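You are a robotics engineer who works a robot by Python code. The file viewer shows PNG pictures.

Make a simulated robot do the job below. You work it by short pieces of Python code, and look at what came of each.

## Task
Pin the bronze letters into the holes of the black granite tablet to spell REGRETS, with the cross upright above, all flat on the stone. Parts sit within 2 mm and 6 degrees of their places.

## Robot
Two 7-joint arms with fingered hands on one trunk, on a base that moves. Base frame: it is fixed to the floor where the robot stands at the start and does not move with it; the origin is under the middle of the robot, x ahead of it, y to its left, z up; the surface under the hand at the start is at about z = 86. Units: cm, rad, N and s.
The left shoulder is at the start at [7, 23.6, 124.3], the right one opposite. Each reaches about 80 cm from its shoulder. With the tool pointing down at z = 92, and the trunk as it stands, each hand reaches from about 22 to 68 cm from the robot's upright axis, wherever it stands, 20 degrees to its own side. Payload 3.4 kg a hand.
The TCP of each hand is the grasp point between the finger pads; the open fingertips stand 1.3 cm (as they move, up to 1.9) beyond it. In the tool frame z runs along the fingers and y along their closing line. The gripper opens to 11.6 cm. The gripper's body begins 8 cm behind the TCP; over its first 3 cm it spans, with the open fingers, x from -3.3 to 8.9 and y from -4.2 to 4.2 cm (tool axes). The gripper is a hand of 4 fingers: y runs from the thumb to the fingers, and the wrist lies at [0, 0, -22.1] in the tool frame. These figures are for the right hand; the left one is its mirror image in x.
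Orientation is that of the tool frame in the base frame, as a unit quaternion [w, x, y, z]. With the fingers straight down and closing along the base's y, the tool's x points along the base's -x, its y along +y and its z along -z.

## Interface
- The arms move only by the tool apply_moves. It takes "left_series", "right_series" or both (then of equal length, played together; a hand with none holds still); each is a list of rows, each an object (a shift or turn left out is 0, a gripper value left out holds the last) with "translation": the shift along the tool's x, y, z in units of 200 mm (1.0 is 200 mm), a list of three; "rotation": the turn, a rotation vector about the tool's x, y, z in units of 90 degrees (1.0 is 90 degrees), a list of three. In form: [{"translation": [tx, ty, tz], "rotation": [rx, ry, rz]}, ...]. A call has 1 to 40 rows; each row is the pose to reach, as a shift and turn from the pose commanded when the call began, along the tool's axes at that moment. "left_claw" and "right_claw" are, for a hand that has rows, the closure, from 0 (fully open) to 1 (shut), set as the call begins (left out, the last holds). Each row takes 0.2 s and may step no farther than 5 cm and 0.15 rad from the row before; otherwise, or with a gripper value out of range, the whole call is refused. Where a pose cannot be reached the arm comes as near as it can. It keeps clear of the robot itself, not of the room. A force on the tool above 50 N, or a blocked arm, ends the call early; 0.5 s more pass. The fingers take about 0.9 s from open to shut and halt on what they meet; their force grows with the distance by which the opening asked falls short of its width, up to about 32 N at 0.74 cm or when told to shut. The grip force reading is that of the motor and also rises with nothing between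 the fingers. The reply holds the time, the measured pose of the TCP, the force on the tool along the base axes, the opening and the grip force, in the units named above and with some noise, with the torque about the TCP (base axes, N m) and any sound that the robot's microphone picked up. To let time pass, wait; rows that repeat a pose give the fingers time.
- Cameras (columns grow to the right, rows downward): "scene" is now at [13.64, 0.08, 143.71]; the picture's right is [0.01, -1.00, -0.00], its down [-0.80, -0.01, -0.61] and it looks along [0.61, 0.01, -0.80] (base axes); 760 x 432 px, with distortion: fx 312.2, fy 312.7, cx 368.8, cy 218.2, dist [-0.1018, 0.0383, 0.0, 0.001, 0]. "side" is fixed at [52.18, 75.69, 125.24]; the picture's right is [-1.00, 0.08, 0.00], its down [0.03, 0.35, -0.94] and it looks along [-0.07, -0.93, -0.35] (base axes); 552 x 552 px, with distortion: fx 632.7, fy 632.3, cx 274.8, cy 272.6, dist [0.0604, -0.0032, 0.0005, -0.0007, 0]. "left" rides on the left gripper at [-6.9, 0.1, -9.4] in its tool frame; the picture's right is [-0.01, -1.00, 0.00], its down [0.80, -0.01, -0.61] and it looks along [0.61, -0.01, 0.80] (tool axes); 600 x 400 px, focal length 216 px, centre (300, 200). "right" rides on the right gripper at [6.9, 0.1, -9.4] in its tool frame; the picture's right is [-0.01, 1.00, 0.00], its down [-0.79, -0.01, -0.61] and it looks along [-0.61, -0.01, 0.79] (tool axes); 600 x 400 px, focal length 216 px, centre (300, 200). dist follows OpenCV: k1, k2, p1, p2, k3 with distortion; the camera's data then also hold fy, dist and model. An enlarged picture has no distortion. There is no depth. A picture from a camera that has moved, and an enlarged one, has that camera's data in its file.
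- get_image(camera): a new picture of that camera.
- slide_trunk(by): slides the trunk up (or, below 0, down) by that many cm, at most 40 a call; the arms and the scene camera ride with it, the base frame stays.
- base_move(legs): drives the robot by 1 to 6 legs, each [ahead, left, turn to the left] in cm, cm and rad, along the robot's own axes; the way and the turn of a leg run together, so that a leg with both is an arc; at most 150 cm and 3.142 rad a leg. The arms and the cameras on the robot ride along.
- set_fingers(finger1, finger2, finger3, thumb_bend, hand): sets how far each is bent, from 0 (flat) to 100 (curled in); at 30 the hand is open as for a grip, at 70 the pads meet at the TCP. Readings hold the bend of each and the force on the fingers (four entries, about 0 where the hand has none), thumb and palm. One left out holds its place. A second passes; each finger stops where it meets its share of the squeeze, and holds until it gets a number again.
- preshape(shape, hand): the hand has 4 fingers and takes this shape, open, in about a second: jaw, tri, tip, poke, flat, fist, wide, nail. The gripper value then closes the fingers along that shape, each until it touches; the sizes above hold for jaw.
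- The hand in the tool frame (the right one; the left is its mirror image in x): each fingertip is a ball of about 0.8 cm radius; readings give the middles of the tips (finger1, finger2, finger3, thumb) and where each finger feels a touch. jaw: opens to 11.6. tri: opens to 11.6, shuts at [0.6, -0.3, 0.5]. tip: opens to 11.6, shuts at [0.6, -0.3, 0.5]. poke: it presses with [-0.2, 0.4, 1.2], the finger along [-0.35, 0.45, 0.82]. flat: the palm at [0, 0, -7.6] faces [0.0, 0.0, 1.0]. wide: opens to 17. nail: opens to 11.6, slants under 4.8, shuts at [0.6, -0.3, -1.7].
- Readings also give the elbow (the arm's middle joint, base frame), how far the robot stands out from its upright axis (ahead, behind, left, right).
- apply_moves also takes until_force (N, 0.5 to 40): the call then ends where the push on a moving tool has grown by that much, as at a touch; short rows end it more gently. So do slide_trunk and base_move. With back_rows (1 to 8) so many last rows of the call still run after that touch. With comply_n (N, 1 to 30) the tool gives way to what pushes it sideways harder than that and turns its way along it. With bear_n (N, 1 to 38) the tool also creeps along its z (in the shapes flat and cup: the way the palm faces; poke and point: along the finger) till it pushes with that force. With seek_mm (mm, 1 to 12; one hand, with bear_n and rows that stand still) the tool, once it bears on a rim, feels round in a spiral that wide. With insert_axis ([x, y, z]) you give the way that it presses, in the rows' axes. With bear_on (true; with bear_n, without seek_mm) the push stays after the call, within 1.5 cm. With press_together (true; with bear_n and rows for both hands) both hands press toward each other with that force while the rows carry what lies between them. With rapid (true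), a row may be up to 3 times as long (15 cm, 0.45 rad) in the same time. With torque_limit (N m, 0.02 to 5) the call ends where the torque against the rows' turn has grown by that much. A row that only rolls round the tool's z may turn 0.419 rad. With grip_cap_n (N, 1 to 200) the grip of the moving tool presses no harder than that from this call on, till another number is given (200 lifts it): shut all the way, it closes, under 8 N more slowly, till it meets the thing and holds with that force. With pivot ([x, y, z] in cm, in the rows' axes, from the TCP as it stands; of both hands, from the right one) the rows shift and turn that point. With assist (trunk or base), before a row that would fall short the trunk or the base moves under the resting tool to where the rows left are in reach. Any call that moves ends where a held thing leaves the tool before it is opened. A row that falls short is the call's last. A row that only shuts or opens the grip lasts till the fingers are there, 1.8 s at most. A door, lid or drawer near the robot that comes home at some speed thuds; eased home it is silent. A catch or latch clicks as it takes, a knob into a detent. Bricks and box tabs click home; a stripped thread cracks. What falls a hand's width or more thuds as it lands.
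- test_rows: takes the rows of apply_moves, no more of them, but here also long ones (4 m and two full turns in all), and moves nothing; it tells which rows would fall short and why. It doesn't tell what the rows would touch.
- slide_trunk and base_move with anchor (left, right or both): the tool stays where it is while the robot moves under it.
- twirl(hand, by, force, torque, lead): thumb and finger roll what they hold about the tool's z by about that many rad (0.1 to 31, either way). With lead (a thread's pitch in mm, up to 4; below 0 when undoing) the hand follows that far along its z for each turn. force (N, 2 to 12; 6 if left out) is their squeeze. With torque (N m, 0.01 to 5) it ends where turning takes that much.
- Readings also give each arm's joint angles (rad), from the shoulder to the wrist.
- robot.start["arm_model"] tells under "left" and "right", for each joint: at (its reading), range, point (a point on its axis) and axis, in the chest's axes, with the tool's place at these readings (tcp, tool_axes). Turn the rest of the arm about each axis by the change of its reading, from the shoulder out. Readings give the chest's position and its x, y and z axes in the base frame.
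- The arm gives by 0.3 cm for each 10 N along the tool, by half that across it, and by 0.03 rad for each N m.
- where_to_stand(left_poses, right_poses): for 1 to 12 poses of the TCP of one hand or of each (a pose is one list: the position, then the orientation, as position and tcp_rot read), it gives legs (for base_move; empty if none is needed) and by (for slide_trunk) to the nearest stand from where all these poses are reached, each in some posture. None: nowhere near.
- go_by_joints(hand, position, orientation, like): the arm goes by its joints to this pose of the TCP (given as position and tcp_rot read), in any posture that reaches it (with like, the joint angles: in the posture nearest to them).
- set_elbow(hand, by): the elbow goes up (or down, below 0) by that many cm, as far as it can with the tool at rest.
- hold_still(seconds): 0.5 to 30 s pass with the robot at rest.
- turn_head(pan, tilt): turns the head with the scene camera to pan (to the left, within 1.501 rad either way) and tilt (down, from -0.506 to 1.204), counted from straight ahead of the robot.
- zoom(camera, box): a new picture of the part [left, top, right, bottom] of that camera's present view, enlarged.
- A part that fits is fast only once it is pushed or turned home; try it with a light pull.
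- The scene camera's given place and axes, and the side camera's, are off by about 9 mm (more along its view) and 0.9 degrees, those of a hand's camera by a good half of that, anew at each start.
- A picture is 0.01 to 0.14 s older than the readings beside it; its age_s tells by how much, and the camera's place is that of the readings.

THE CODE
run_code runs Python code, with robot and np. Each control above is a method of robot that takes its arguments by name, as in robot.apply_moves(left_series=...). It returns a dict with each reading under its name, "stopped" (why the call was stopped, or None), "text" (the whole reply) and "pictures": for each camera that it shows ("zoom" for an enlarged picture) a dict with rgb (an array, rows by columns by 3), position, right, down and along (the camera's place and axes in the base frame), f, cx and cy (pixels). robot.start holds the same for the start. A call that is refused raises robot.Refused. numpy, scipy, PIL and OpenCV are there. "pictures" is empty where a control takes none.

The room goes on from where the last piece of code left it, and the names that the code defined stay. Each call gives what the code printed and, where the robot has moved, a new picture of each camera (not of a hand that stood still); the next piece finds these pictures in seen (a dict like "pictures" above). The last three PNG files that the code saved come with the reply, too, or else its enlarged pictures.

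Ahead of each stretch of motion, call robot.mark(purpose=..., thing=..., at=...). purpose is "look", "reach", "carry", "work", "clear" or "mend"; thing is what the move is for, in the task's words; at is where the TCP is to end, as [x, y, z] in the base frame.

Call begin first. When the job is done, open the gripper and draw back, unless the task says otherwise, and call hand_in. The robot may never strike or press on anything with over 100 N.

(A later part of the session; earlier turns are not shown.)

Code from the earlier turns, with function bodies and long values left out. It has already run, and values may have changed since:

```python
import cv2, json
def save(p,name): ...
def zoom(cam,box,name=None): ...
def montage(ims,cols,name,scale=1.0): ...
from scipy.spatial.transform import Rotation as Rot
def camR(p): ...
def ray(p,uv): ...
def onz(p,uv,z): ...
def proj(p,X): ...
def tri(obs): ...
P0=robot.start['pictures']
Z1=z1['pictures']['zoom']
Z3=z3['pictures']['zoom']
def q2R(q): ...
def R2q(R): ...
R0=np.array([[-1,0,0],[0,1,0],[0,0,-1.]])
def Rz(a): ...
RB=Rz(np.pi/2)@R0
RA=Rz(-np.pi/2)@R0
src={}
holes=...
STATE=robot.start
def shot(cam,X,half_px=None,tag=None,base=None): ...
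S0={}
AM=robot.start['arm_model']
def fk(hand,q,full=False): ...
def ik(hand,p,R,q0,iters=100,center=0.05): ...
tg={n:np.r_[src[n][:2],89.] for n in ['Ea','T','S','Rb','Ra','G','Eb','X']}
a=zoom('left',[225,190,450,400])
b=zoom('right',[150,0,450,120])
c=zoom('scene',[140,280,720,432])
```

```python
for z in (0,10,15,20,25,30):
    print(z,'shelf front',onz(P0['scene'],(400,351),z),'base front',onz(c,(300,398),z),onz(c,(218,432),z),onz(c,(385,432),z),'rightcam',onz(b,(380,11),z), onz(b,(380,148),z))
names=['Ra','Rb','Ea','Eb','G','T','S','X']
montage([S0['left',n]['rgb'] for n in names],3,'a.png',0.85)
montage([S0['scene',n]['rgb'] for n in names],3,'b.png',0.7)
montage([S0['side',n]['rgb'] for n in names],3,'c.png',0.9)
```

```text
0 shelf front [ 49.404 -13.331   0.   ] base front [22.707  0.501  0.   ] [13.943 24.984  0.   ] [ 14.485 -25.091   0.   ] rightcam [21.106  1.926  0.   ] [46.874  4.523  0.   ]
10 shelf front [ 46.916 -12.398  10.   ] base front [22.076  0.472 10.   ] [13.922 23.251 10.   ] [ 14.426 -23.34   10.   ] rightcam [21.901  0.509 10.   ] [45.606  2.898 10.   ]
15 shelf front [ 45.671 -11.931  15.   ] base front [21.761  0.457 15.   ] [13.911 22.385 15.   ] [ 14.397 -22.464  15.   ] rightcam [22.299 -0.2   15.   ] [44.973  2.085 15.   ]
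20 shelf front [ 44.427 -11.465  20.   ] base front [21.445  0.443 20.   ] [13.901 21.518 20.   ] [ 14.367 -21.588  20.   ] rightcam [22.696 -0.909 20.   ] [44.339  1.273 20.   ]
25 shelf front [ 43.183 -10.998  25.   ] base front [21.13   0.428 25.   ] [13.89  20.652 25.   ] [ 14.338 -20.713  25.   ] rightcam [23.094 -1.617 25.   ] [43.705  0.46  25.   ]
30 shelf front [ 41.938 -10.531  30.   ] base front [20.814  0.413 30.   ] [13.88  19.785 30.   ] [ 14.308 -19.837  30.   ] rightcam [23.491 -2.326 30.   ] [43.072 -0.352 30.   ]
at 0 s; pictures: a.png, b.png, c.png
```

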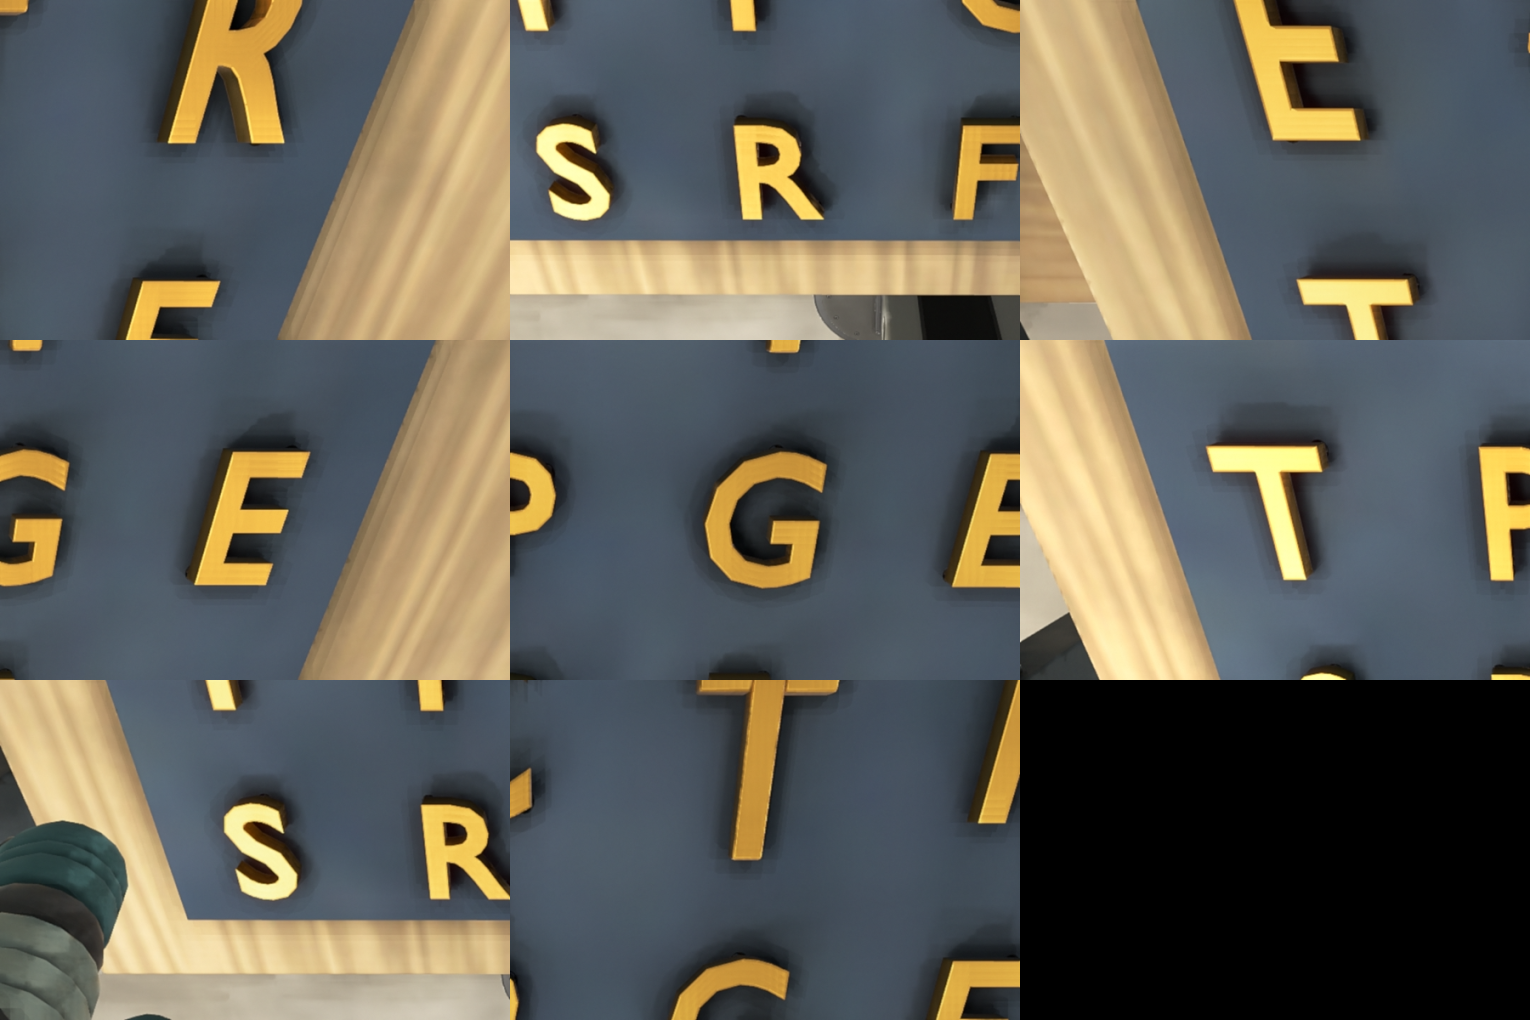

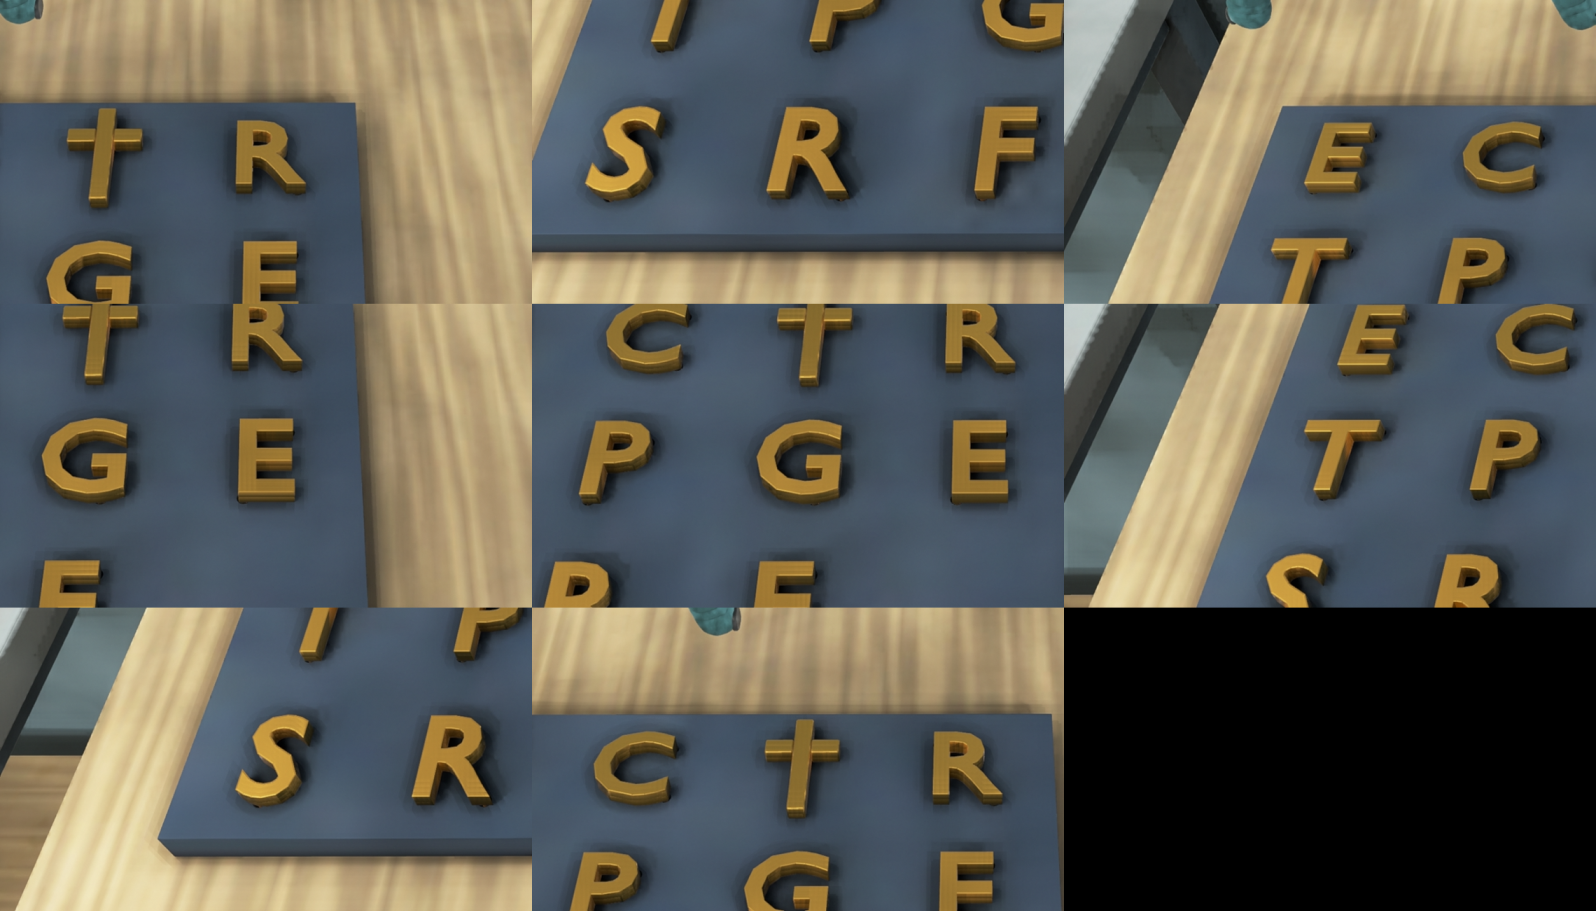

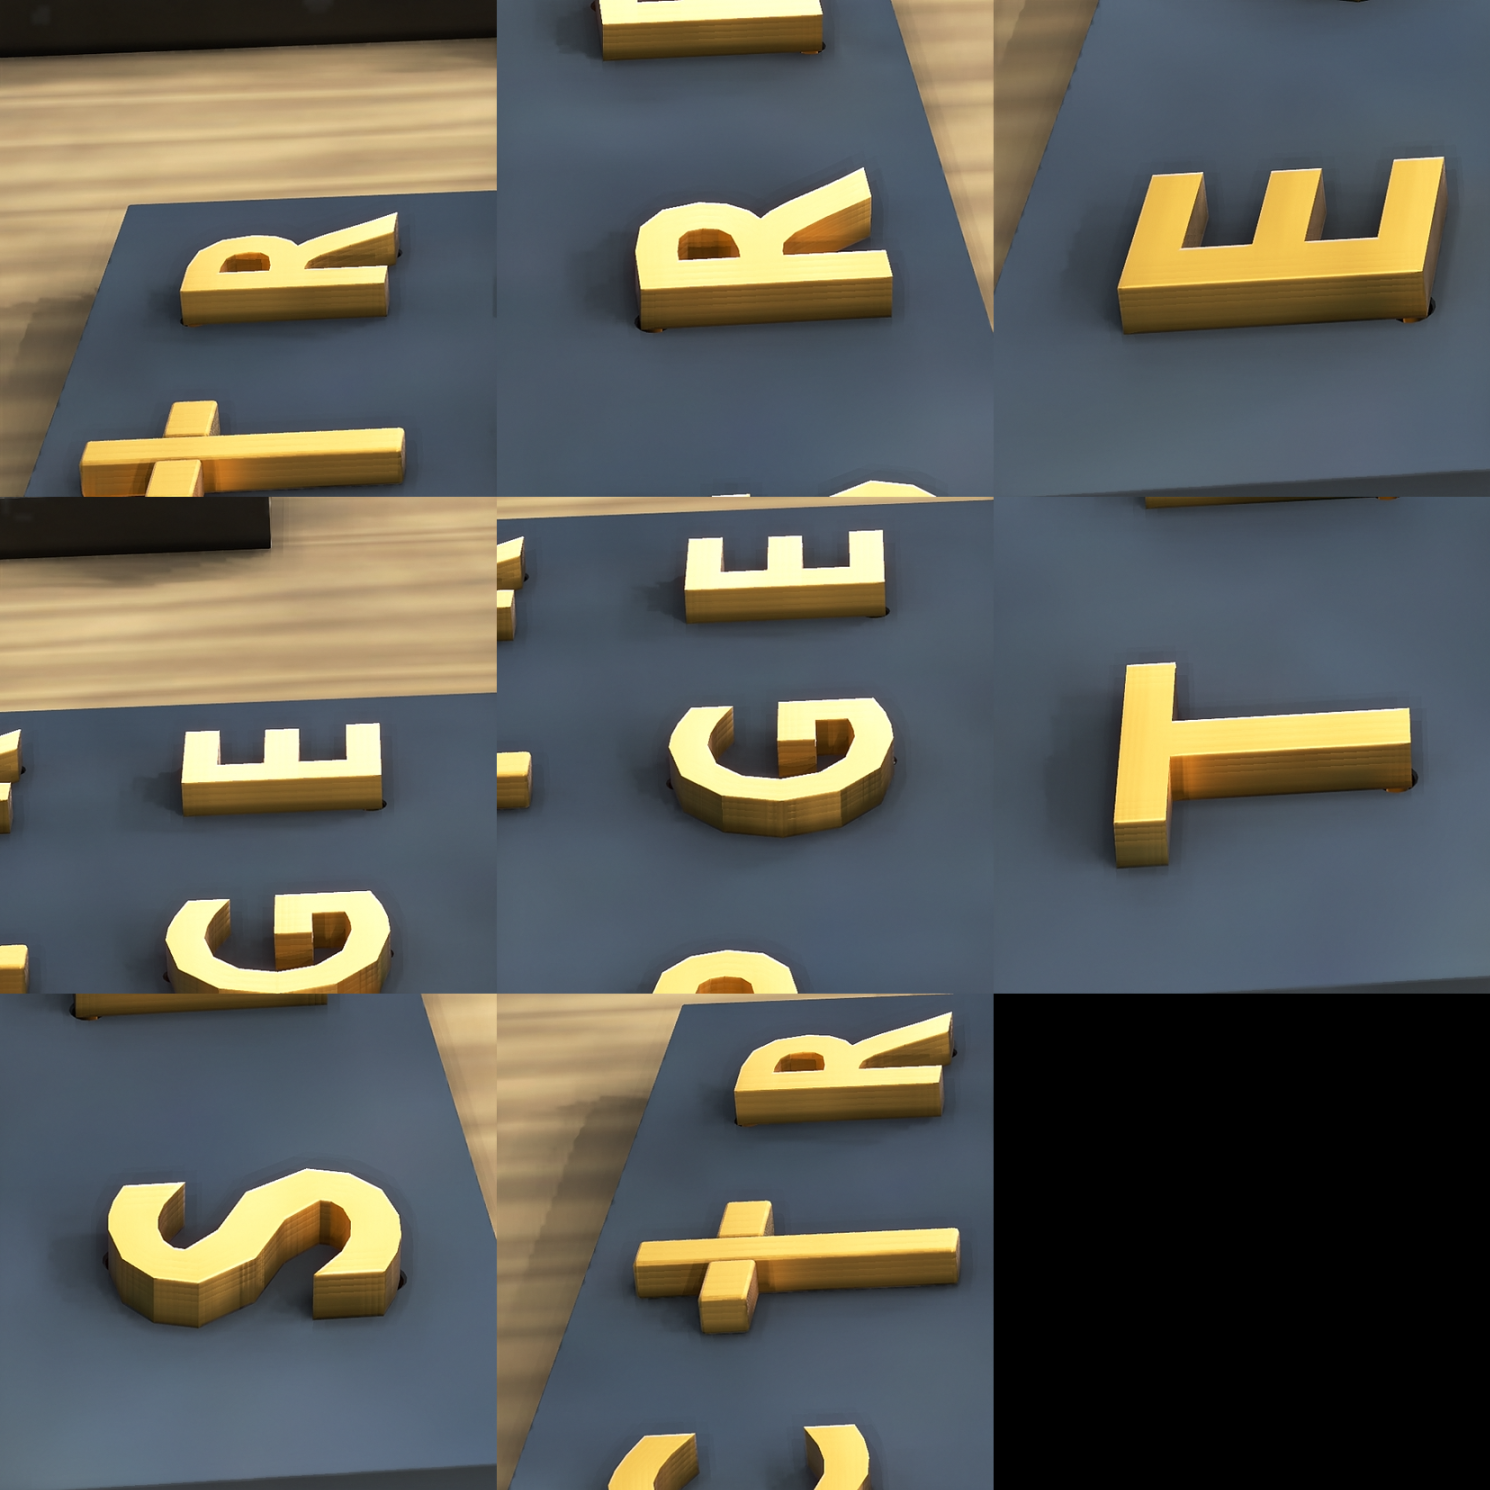

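```python
LM=dict(pTL=[67.4,34.5,88.2],pTR=[67.7,-3.8,88.2],pBR=[41.3,-3.7,88.2],pBL=[41.2,34.4,88.2],
        tBL=[55.1,-18.8,88.3],tTL=[77.8,-18.6,88.3],tBR=[55.6,-60.8,88.3],tTR=[78,-60.6,88.3],
        h1=[66,-26,88.3],h2=[67,-36,88.3],h3=[66,-46,88.3],h4=[66,-55,88.3],h5=[72,-39,88.3])
for cam in ['scene','side','left','right']:
    b=P0[cam]
    for n in LM:
        uv=proj(b,LM[n])[0]
        H,W=b['rgb'].shape[:2]
        if 0<uv[0]<W and 0<uv[1]<H and (np.array(LM[n])-b['position'])@b['along']>0:
            S0[cam,n]=shot(cam,np.array(LM[n]),base=b,tag=n)
print([k for k in S0 if k[1] in LM])
montage([S0[k]['rgb'] for k in [('side','h1'),('side','h3'),('right','h1'),('scene','h2')]],2,'a.png')
```

```text
[('scene', 'pTL'), ('scene', 'pTR'), ('scene', 'pBR'), ('scene', 'pBL'), ('scene', 'tBL'), ('scene', 'tTL'), ('scene', 'tBR'), ('scene', 'tTR'), ('scene', 'h1'), ('scene', 'h2'), ('scene', 'h3'), ('scene', 'h4'), ('scene', 'h5'), ('side', 'pTL'), ('side', 'pTR'), ('side', 'pBR'), ('side', 'pBL'), ('side', 'tBL'), ('side', 'tTL'), ('side', 'tBR'), ('side', 'tTR'), ('side', 'h1'), ('side', 'h2'), ('side', 'h3'), ('side', 'h4'), ('side', 'h5'), ('left', 'pBR'), ('left', 'pBL'), ('left', 'tBL'), ('right', 'pTL'), ('right', 'pTR'), ('right', 'pBR'), ('right', 'tBL'), ('right', 'tTL'), ('right', 'tBR'), ('right', 'tTR'), ('right', 'h1'), ('right', 'h2'), ('right', 'h3'), ('right', 'h4'), ('right', 'h5')]
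at 0 s; pictures: a.png
```

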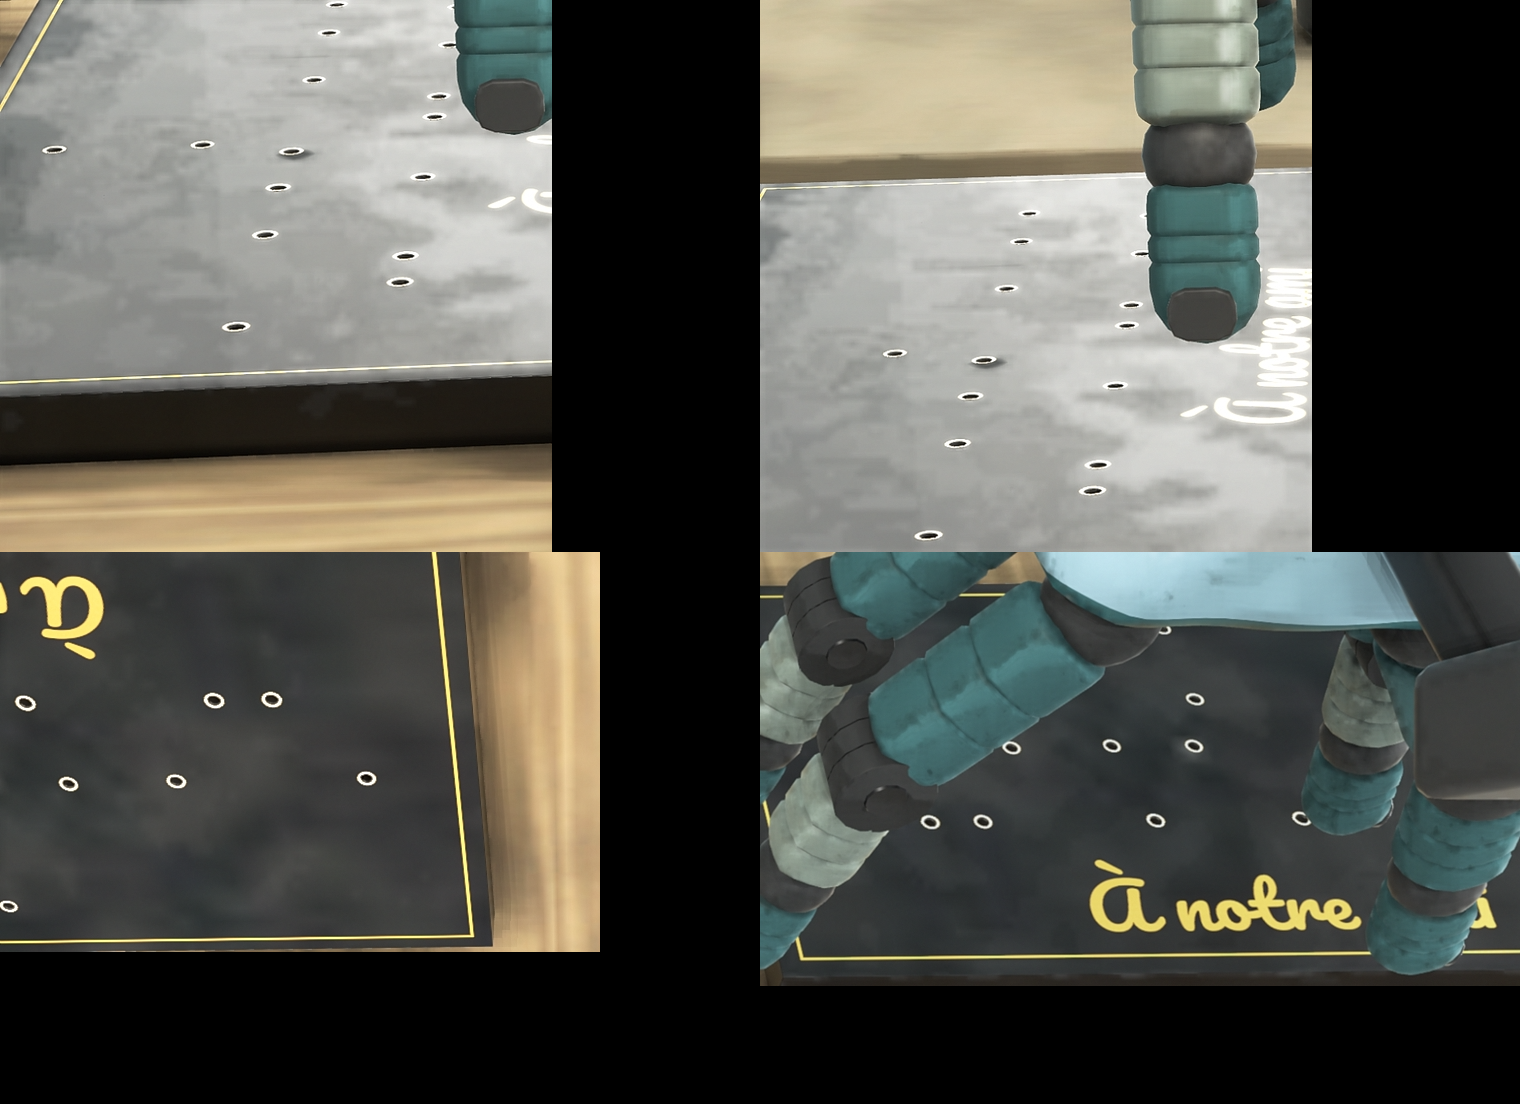

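```python
LOG=[]
def upd(r,show=True):
    global STATE
    STATE=r; LOG.append({k:v for k,v in r.items() if k not in('pictures',)})
    if show:
        print('t',r['time'],'stop',r['stopped'],'| R',r['right_position'],r['right_tcp_rot'],'F',r['right_contact_force'],'M',r['right_moment'],'w',r['right_grip_width'],'gf',r['right_gripper_force'])
    return r
robot.mark(purpose='reach',thing='bronze letters (stand within reach of pad and tablet)',at=[55.4,10.8,115.6])
r=upd(robot.base_move(legs=[[15.5,-2.1,0.6]])); print(r['text'])
r=upd(robot.turn_head(pan=-0.8,tilt=1.0)); print(r['text'])
```

```text
t 2.8 stop None | R [55.81, 11.14, 115.63] [0.0, -0.297, 0.955, 0.002] F [0.4, 0.0, 0.0] M [0.01, 0.04, 0.02] w 11.58 gf 0.1
time: 2.8
left_position: [50.52, 47.26, 109.86]
left_tcp_rot: [-0.002, -0.298, 0.955, 0.0]
left_contact_force: [-0.4, 0.1, 0.3]
left_moment: [0.03, -0.03, 0.0]
left_grip_width: 11.59
left_gripper_force: 0.1
left_shape: jaw
left_bend: [30.0, 30.0, 30.0, 30.0]
left_finger forces: [0.1, 0.0, 0.1, 0.1, 0.0, 0.0]
left_fingertips: [[-1.92, 6.59, 0.56], [1.9, 6.55, 0.55], [1.88, -6.62, 0.46], [-1.85, -6.67, 0.47]]
left_joint angles: [1.642, 0.585, -1.436, 1.384, -1.545, 1.752, -0.764]
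left_elbow: [20.33, 50.45, 126.54]
right_position: [55.81, 11.14, 115.63]
right_tcp_rot: [0.0, -0.297, 0.955, 0.002]
right_contact_force: [0.4, 0.0, 0.0]
right_moment: [0.01, 0.04, 0.02]
right_grip_width: 11.58
right_gripper_force: 0.1
right_shape: jaw
right_bend: [30.0, 30.0, 30.0, 30.0]
right_finger forces: [0.1, 0.0, 0.1, 0.0, 0.0, 0.1]
right_fingertips: [[1.87, 6.62, 0.55], [-1.87, 6.6, 0.47], [-1.87, -6.51, 0.54], [1.87, -6.62, 0.55]]
right_joint angles: [-0.401, 2.512, 0.737, 2.075, -0.77, 1.269, 2.492]
right_elbow: [51.97, -18.47, 145.0]
trunk travel left (down, up): [-75.0, 19.0]
robot x, y, heading: [15.36, 2.82, 0.606]
stands out: [63.9, 26.3, 43.2, 45.6]
chest position: [15.76, 2.69, 124.42]
chest axes: [[0.8219, 0.5697, -0.0024], [-0.5697, 0.8219, 0.0001], [0.002, 0.0013, 1.0]]
head pan, tilt: [0.01, 0.916]
t 4.3 stop None | R [55.86, 11.17, 115.61] [0.0, -0.297, 0.955, 0.002] F [0.6, 0.0, -0.1] M [-0.03, -0.02, -0.03] w 11.58 gf 0.1
time: 4.3
left_position: [50.57, 47.29, 109.82]
left_tcp_rot: [-0.002, -0.298, 0.955, 0.0]
left_contact_force: [0.0, 0.4, 0.6]
left_moment: [0.0, 0.03, -0.03]
left_grip_width: 11.59
left_gripper_force: 0.0
left_shape: jaw
left_bend: [30.0, 30.0, 30.0, 30.0]
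left_finger forces: [0.1, 0.0, 0.1, 0.0, 0.0, 0.0]
left_fingertips: [[-1.92, 6.59, 0.56], [1.9, 6.55, 0.55], [1.88, -6.62, 0.46], [-1.85, -6.67, 0.47]]
left_joint angles: [1.642, 0.583, -1.436, 1.382, -1.545, 1.752, -0.764]
left_elbow: [20.78, 50.25, 126.64]
right_position: [55.86, 11.17, 115.61]
right_tcp_rot: [0.0, -0.297, 0.955, 0.002]
right_contact_force: [0.6, 0.0, -0.1]
right_moment: [-0.03, -0.02, -0.03]
right_grip_width: 11.58
right_gripper_force: 0.1
right_shape: jaw
right_bend: [30.0, 30.0, 30.0, 30.0]
right_finger forces: [0.0, 0.0, 0.0, 0.1, 0.0, 0.0]
right_fingertips: [[1.87, 6.62, 0.55], [-1.87, 6.6, 0.47], [-1.87, -6.51, 0.54], [1.87, -6.62, 0.55]]
right_joint angles: [-0.401, 2.512, 0.737, 2.075, -0.77, 1.269, 2.491]
right_elbow: [51.97, -18.47, 145.0]
trunk travel left (down, up): [-75.0, 19.0]
robot x, y, heading: [15.36, 2.81, 0.606]
stands out: [63.9, 26.3, 43.2, 45.6]
chest position: [15.79, 2.72, 124.42]
chest axes: [[0.8219, 0.5697, -0.0028], [-0.5697, 0.8219, 0.0], [0.0023, 0.0016, 1.0]]
head pan, tilt: [-0.801, 0.998]
at 4 s; pictures: scene, right, left, side
```

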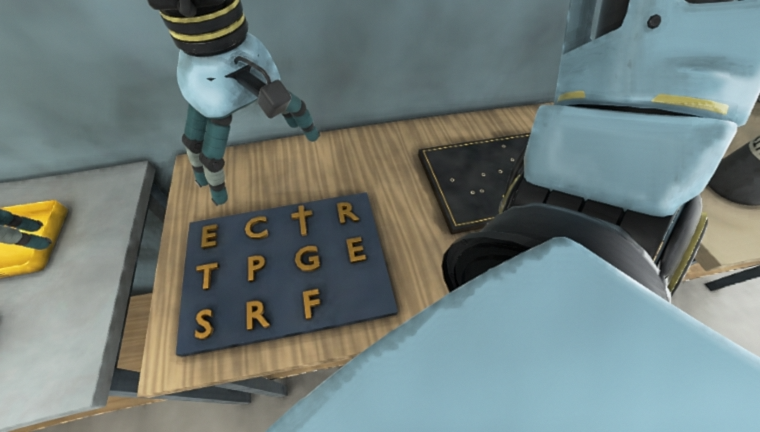

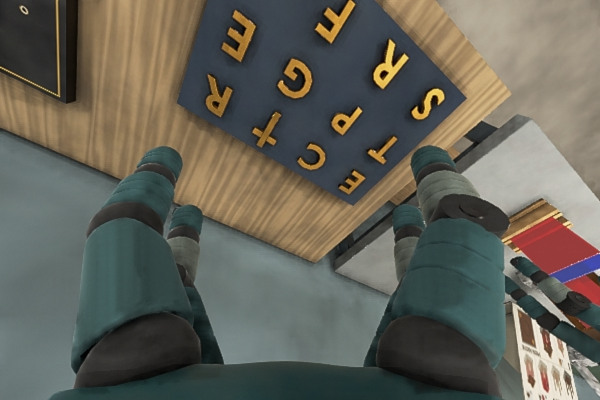

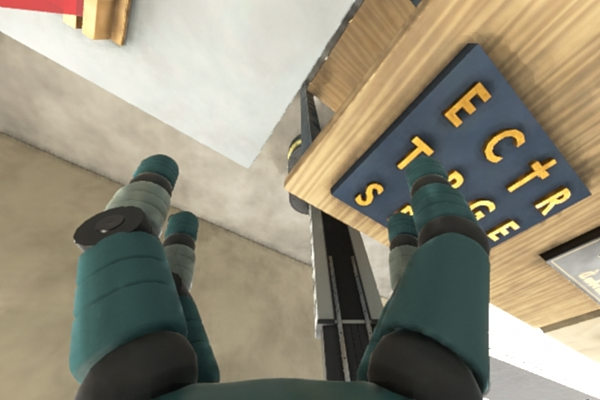

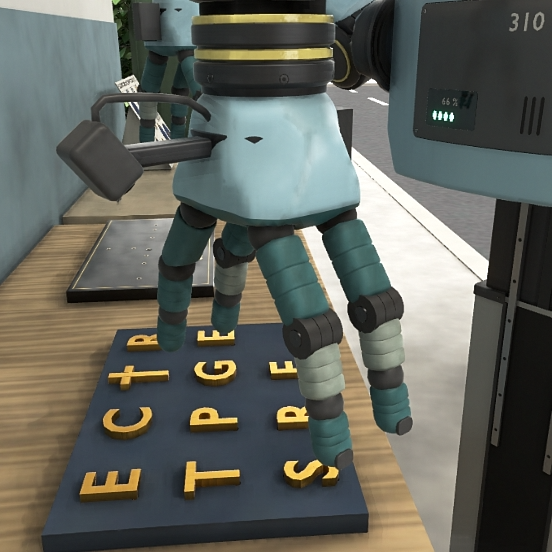

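```python
def shots(cams,pts,D=None,margin=0):
    D={} if D is None else D
    for cam in cams:
        b=robot.get_image(camera=cam)['pictures'][cam]; H,W=b['rgb'].shape[:2]
        D[cam,'full']=dict(b,cam=cam)
        for n,X in pts.items():
            X=np.array(X,float); uv=proj(b,X)[0]
            if margin<uv[0]<W-margin and margin<uv[1]<H-margin and (X-b['position'])@b['along']>0:
                D[cam,n]=shot(cam,X,base=b,tag=n)
    return D
S1=shots(['scene','right','left'],{**src,**LM}); ST1=STATE
def ortho(p,cx,cy,z,w=8,h=8,s=50):
    # top-down: image up=+x, image left=+y
    uu,vv=np.meshgrid(np.arange(int(w*s)),np.arange(int(h*s)))
    X=np.stack([cx+h/2-vv/s,cy+w/2-uu/s,np.full(uu.shape,float(z))],-1).reshape(-1,3)
    m=proj(p,X).reshape(uu.shape+(2,)).astype(np.float32)+PO
    return cv2.remap(np.asarray(p['rgb']).astype(np.uint8),m[...,0],m[...,1],cv2.INTER_CUBIC)
PO=np.float32(0)
montage([ortho(S1['right',n],src[n][0],src[n][1],89.2,9,9) for n in names],4,'a.png')
montage([ortho(S1['scene',n],src[n][0],src[n][1],89.2,9,9) for n in names],4,'b.png')
```

```text
at 4 s; pictures: a.png, b.png
```

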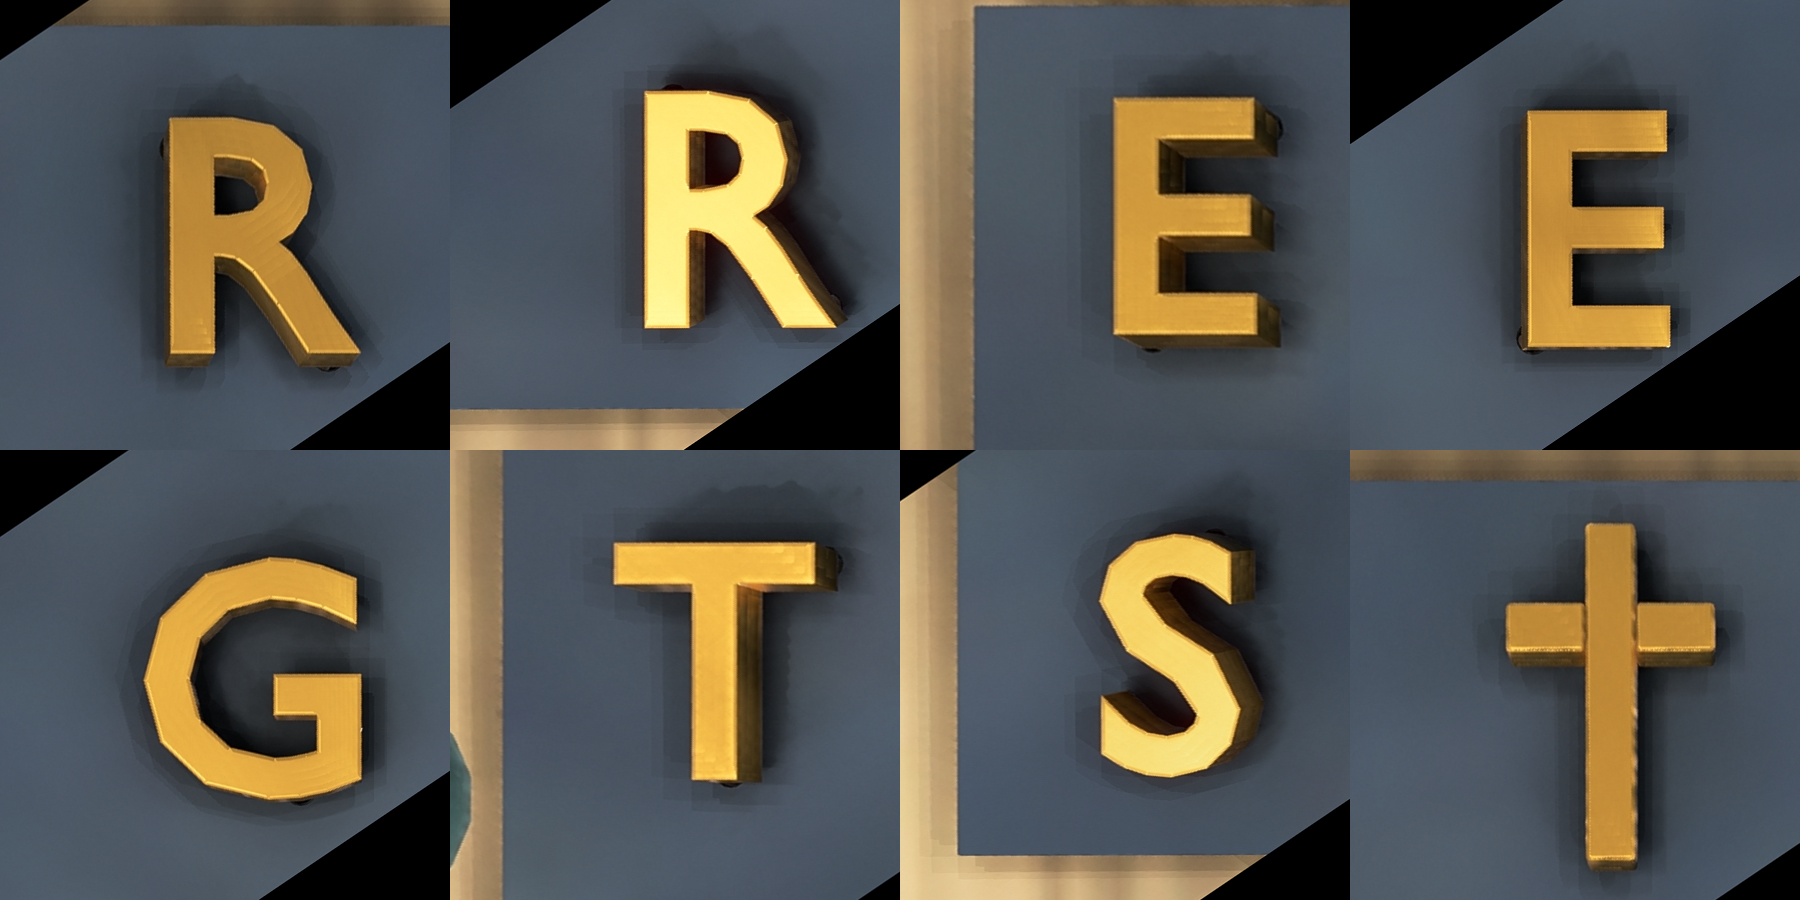

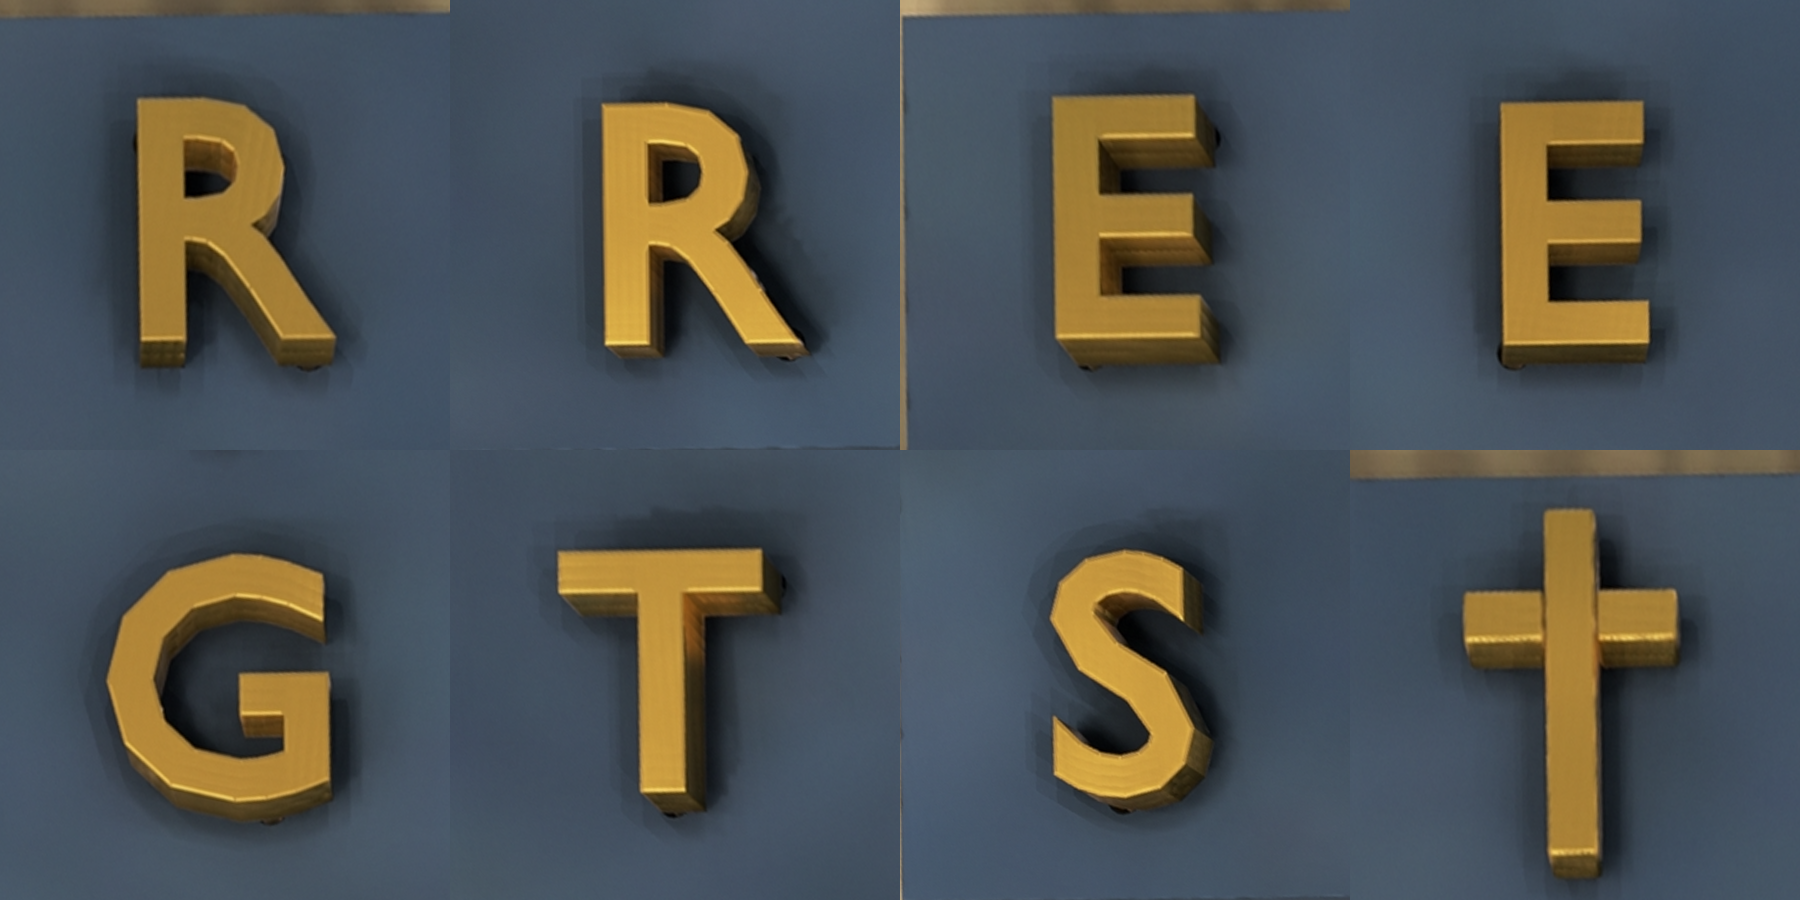

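```python
for cam in ['right','scene']:
    ks=[k for k in S1 if k[0]==cam]
    print(cam,np.array([S1[k]['position'] for k in ks])[:5],np.array([S1[k]['along'] for k in ks])[:3]*1000,[S1[k]['f'] for k in ks][:6])
print(np.array(ST1['right_position']), q2R(ST1['right_tcp_rot']).T@(S1['right','Ra']['position']-np.array(ST1['right_position'])))
print(type(ST1['right_position']),ST1['right_tcp_rot'])
ims=[ortho(S1['right',n],src[n][0],src[n][1]-0.5,89.2,6,6,130) for n in ['Rb','G','S','Eb']]
montage(ims,2,'a.png')
```

```text
right [[ 49.93   7.38 125.11]
 [ 49.93   7.38 125.11]
 [ 49.93   7.38 125.11]
 [ 49.93   7.38 125.11]
 [ 49.93   7.38 125.11]] [[ 502.3  340.5 -794.8]
 [ 502.3  340.5 -794.8]
 [ 502.3  340.5 -794.8]] [215.7, 1293.7, 1294.3, 1293.7, 1293.7, 1293.7]
scene [[ 27.38   4.17 143.06]
 [ 27.38   4.17 143.06]
 [ 27.38   4.17 143.06]
 [ 27.38   4.17 143.06]
 [ 27.38   4.17 143.06]] [[ 529.1 -105.9 -841.9]
 [ 529.1 -105.9 -841.9]
 [ 529.1 -105.9 -841.9]] [312.2, 1728.4, 1789.9, 1837.2, 1858.6, 1715.3]
[ 55.86  11.17 115.61] [ 7.022  0.278 -9.507]
<class 'list'> [0.0, -0.297, 0.955, 0.002]
at 4 s; pictures: a.png
```

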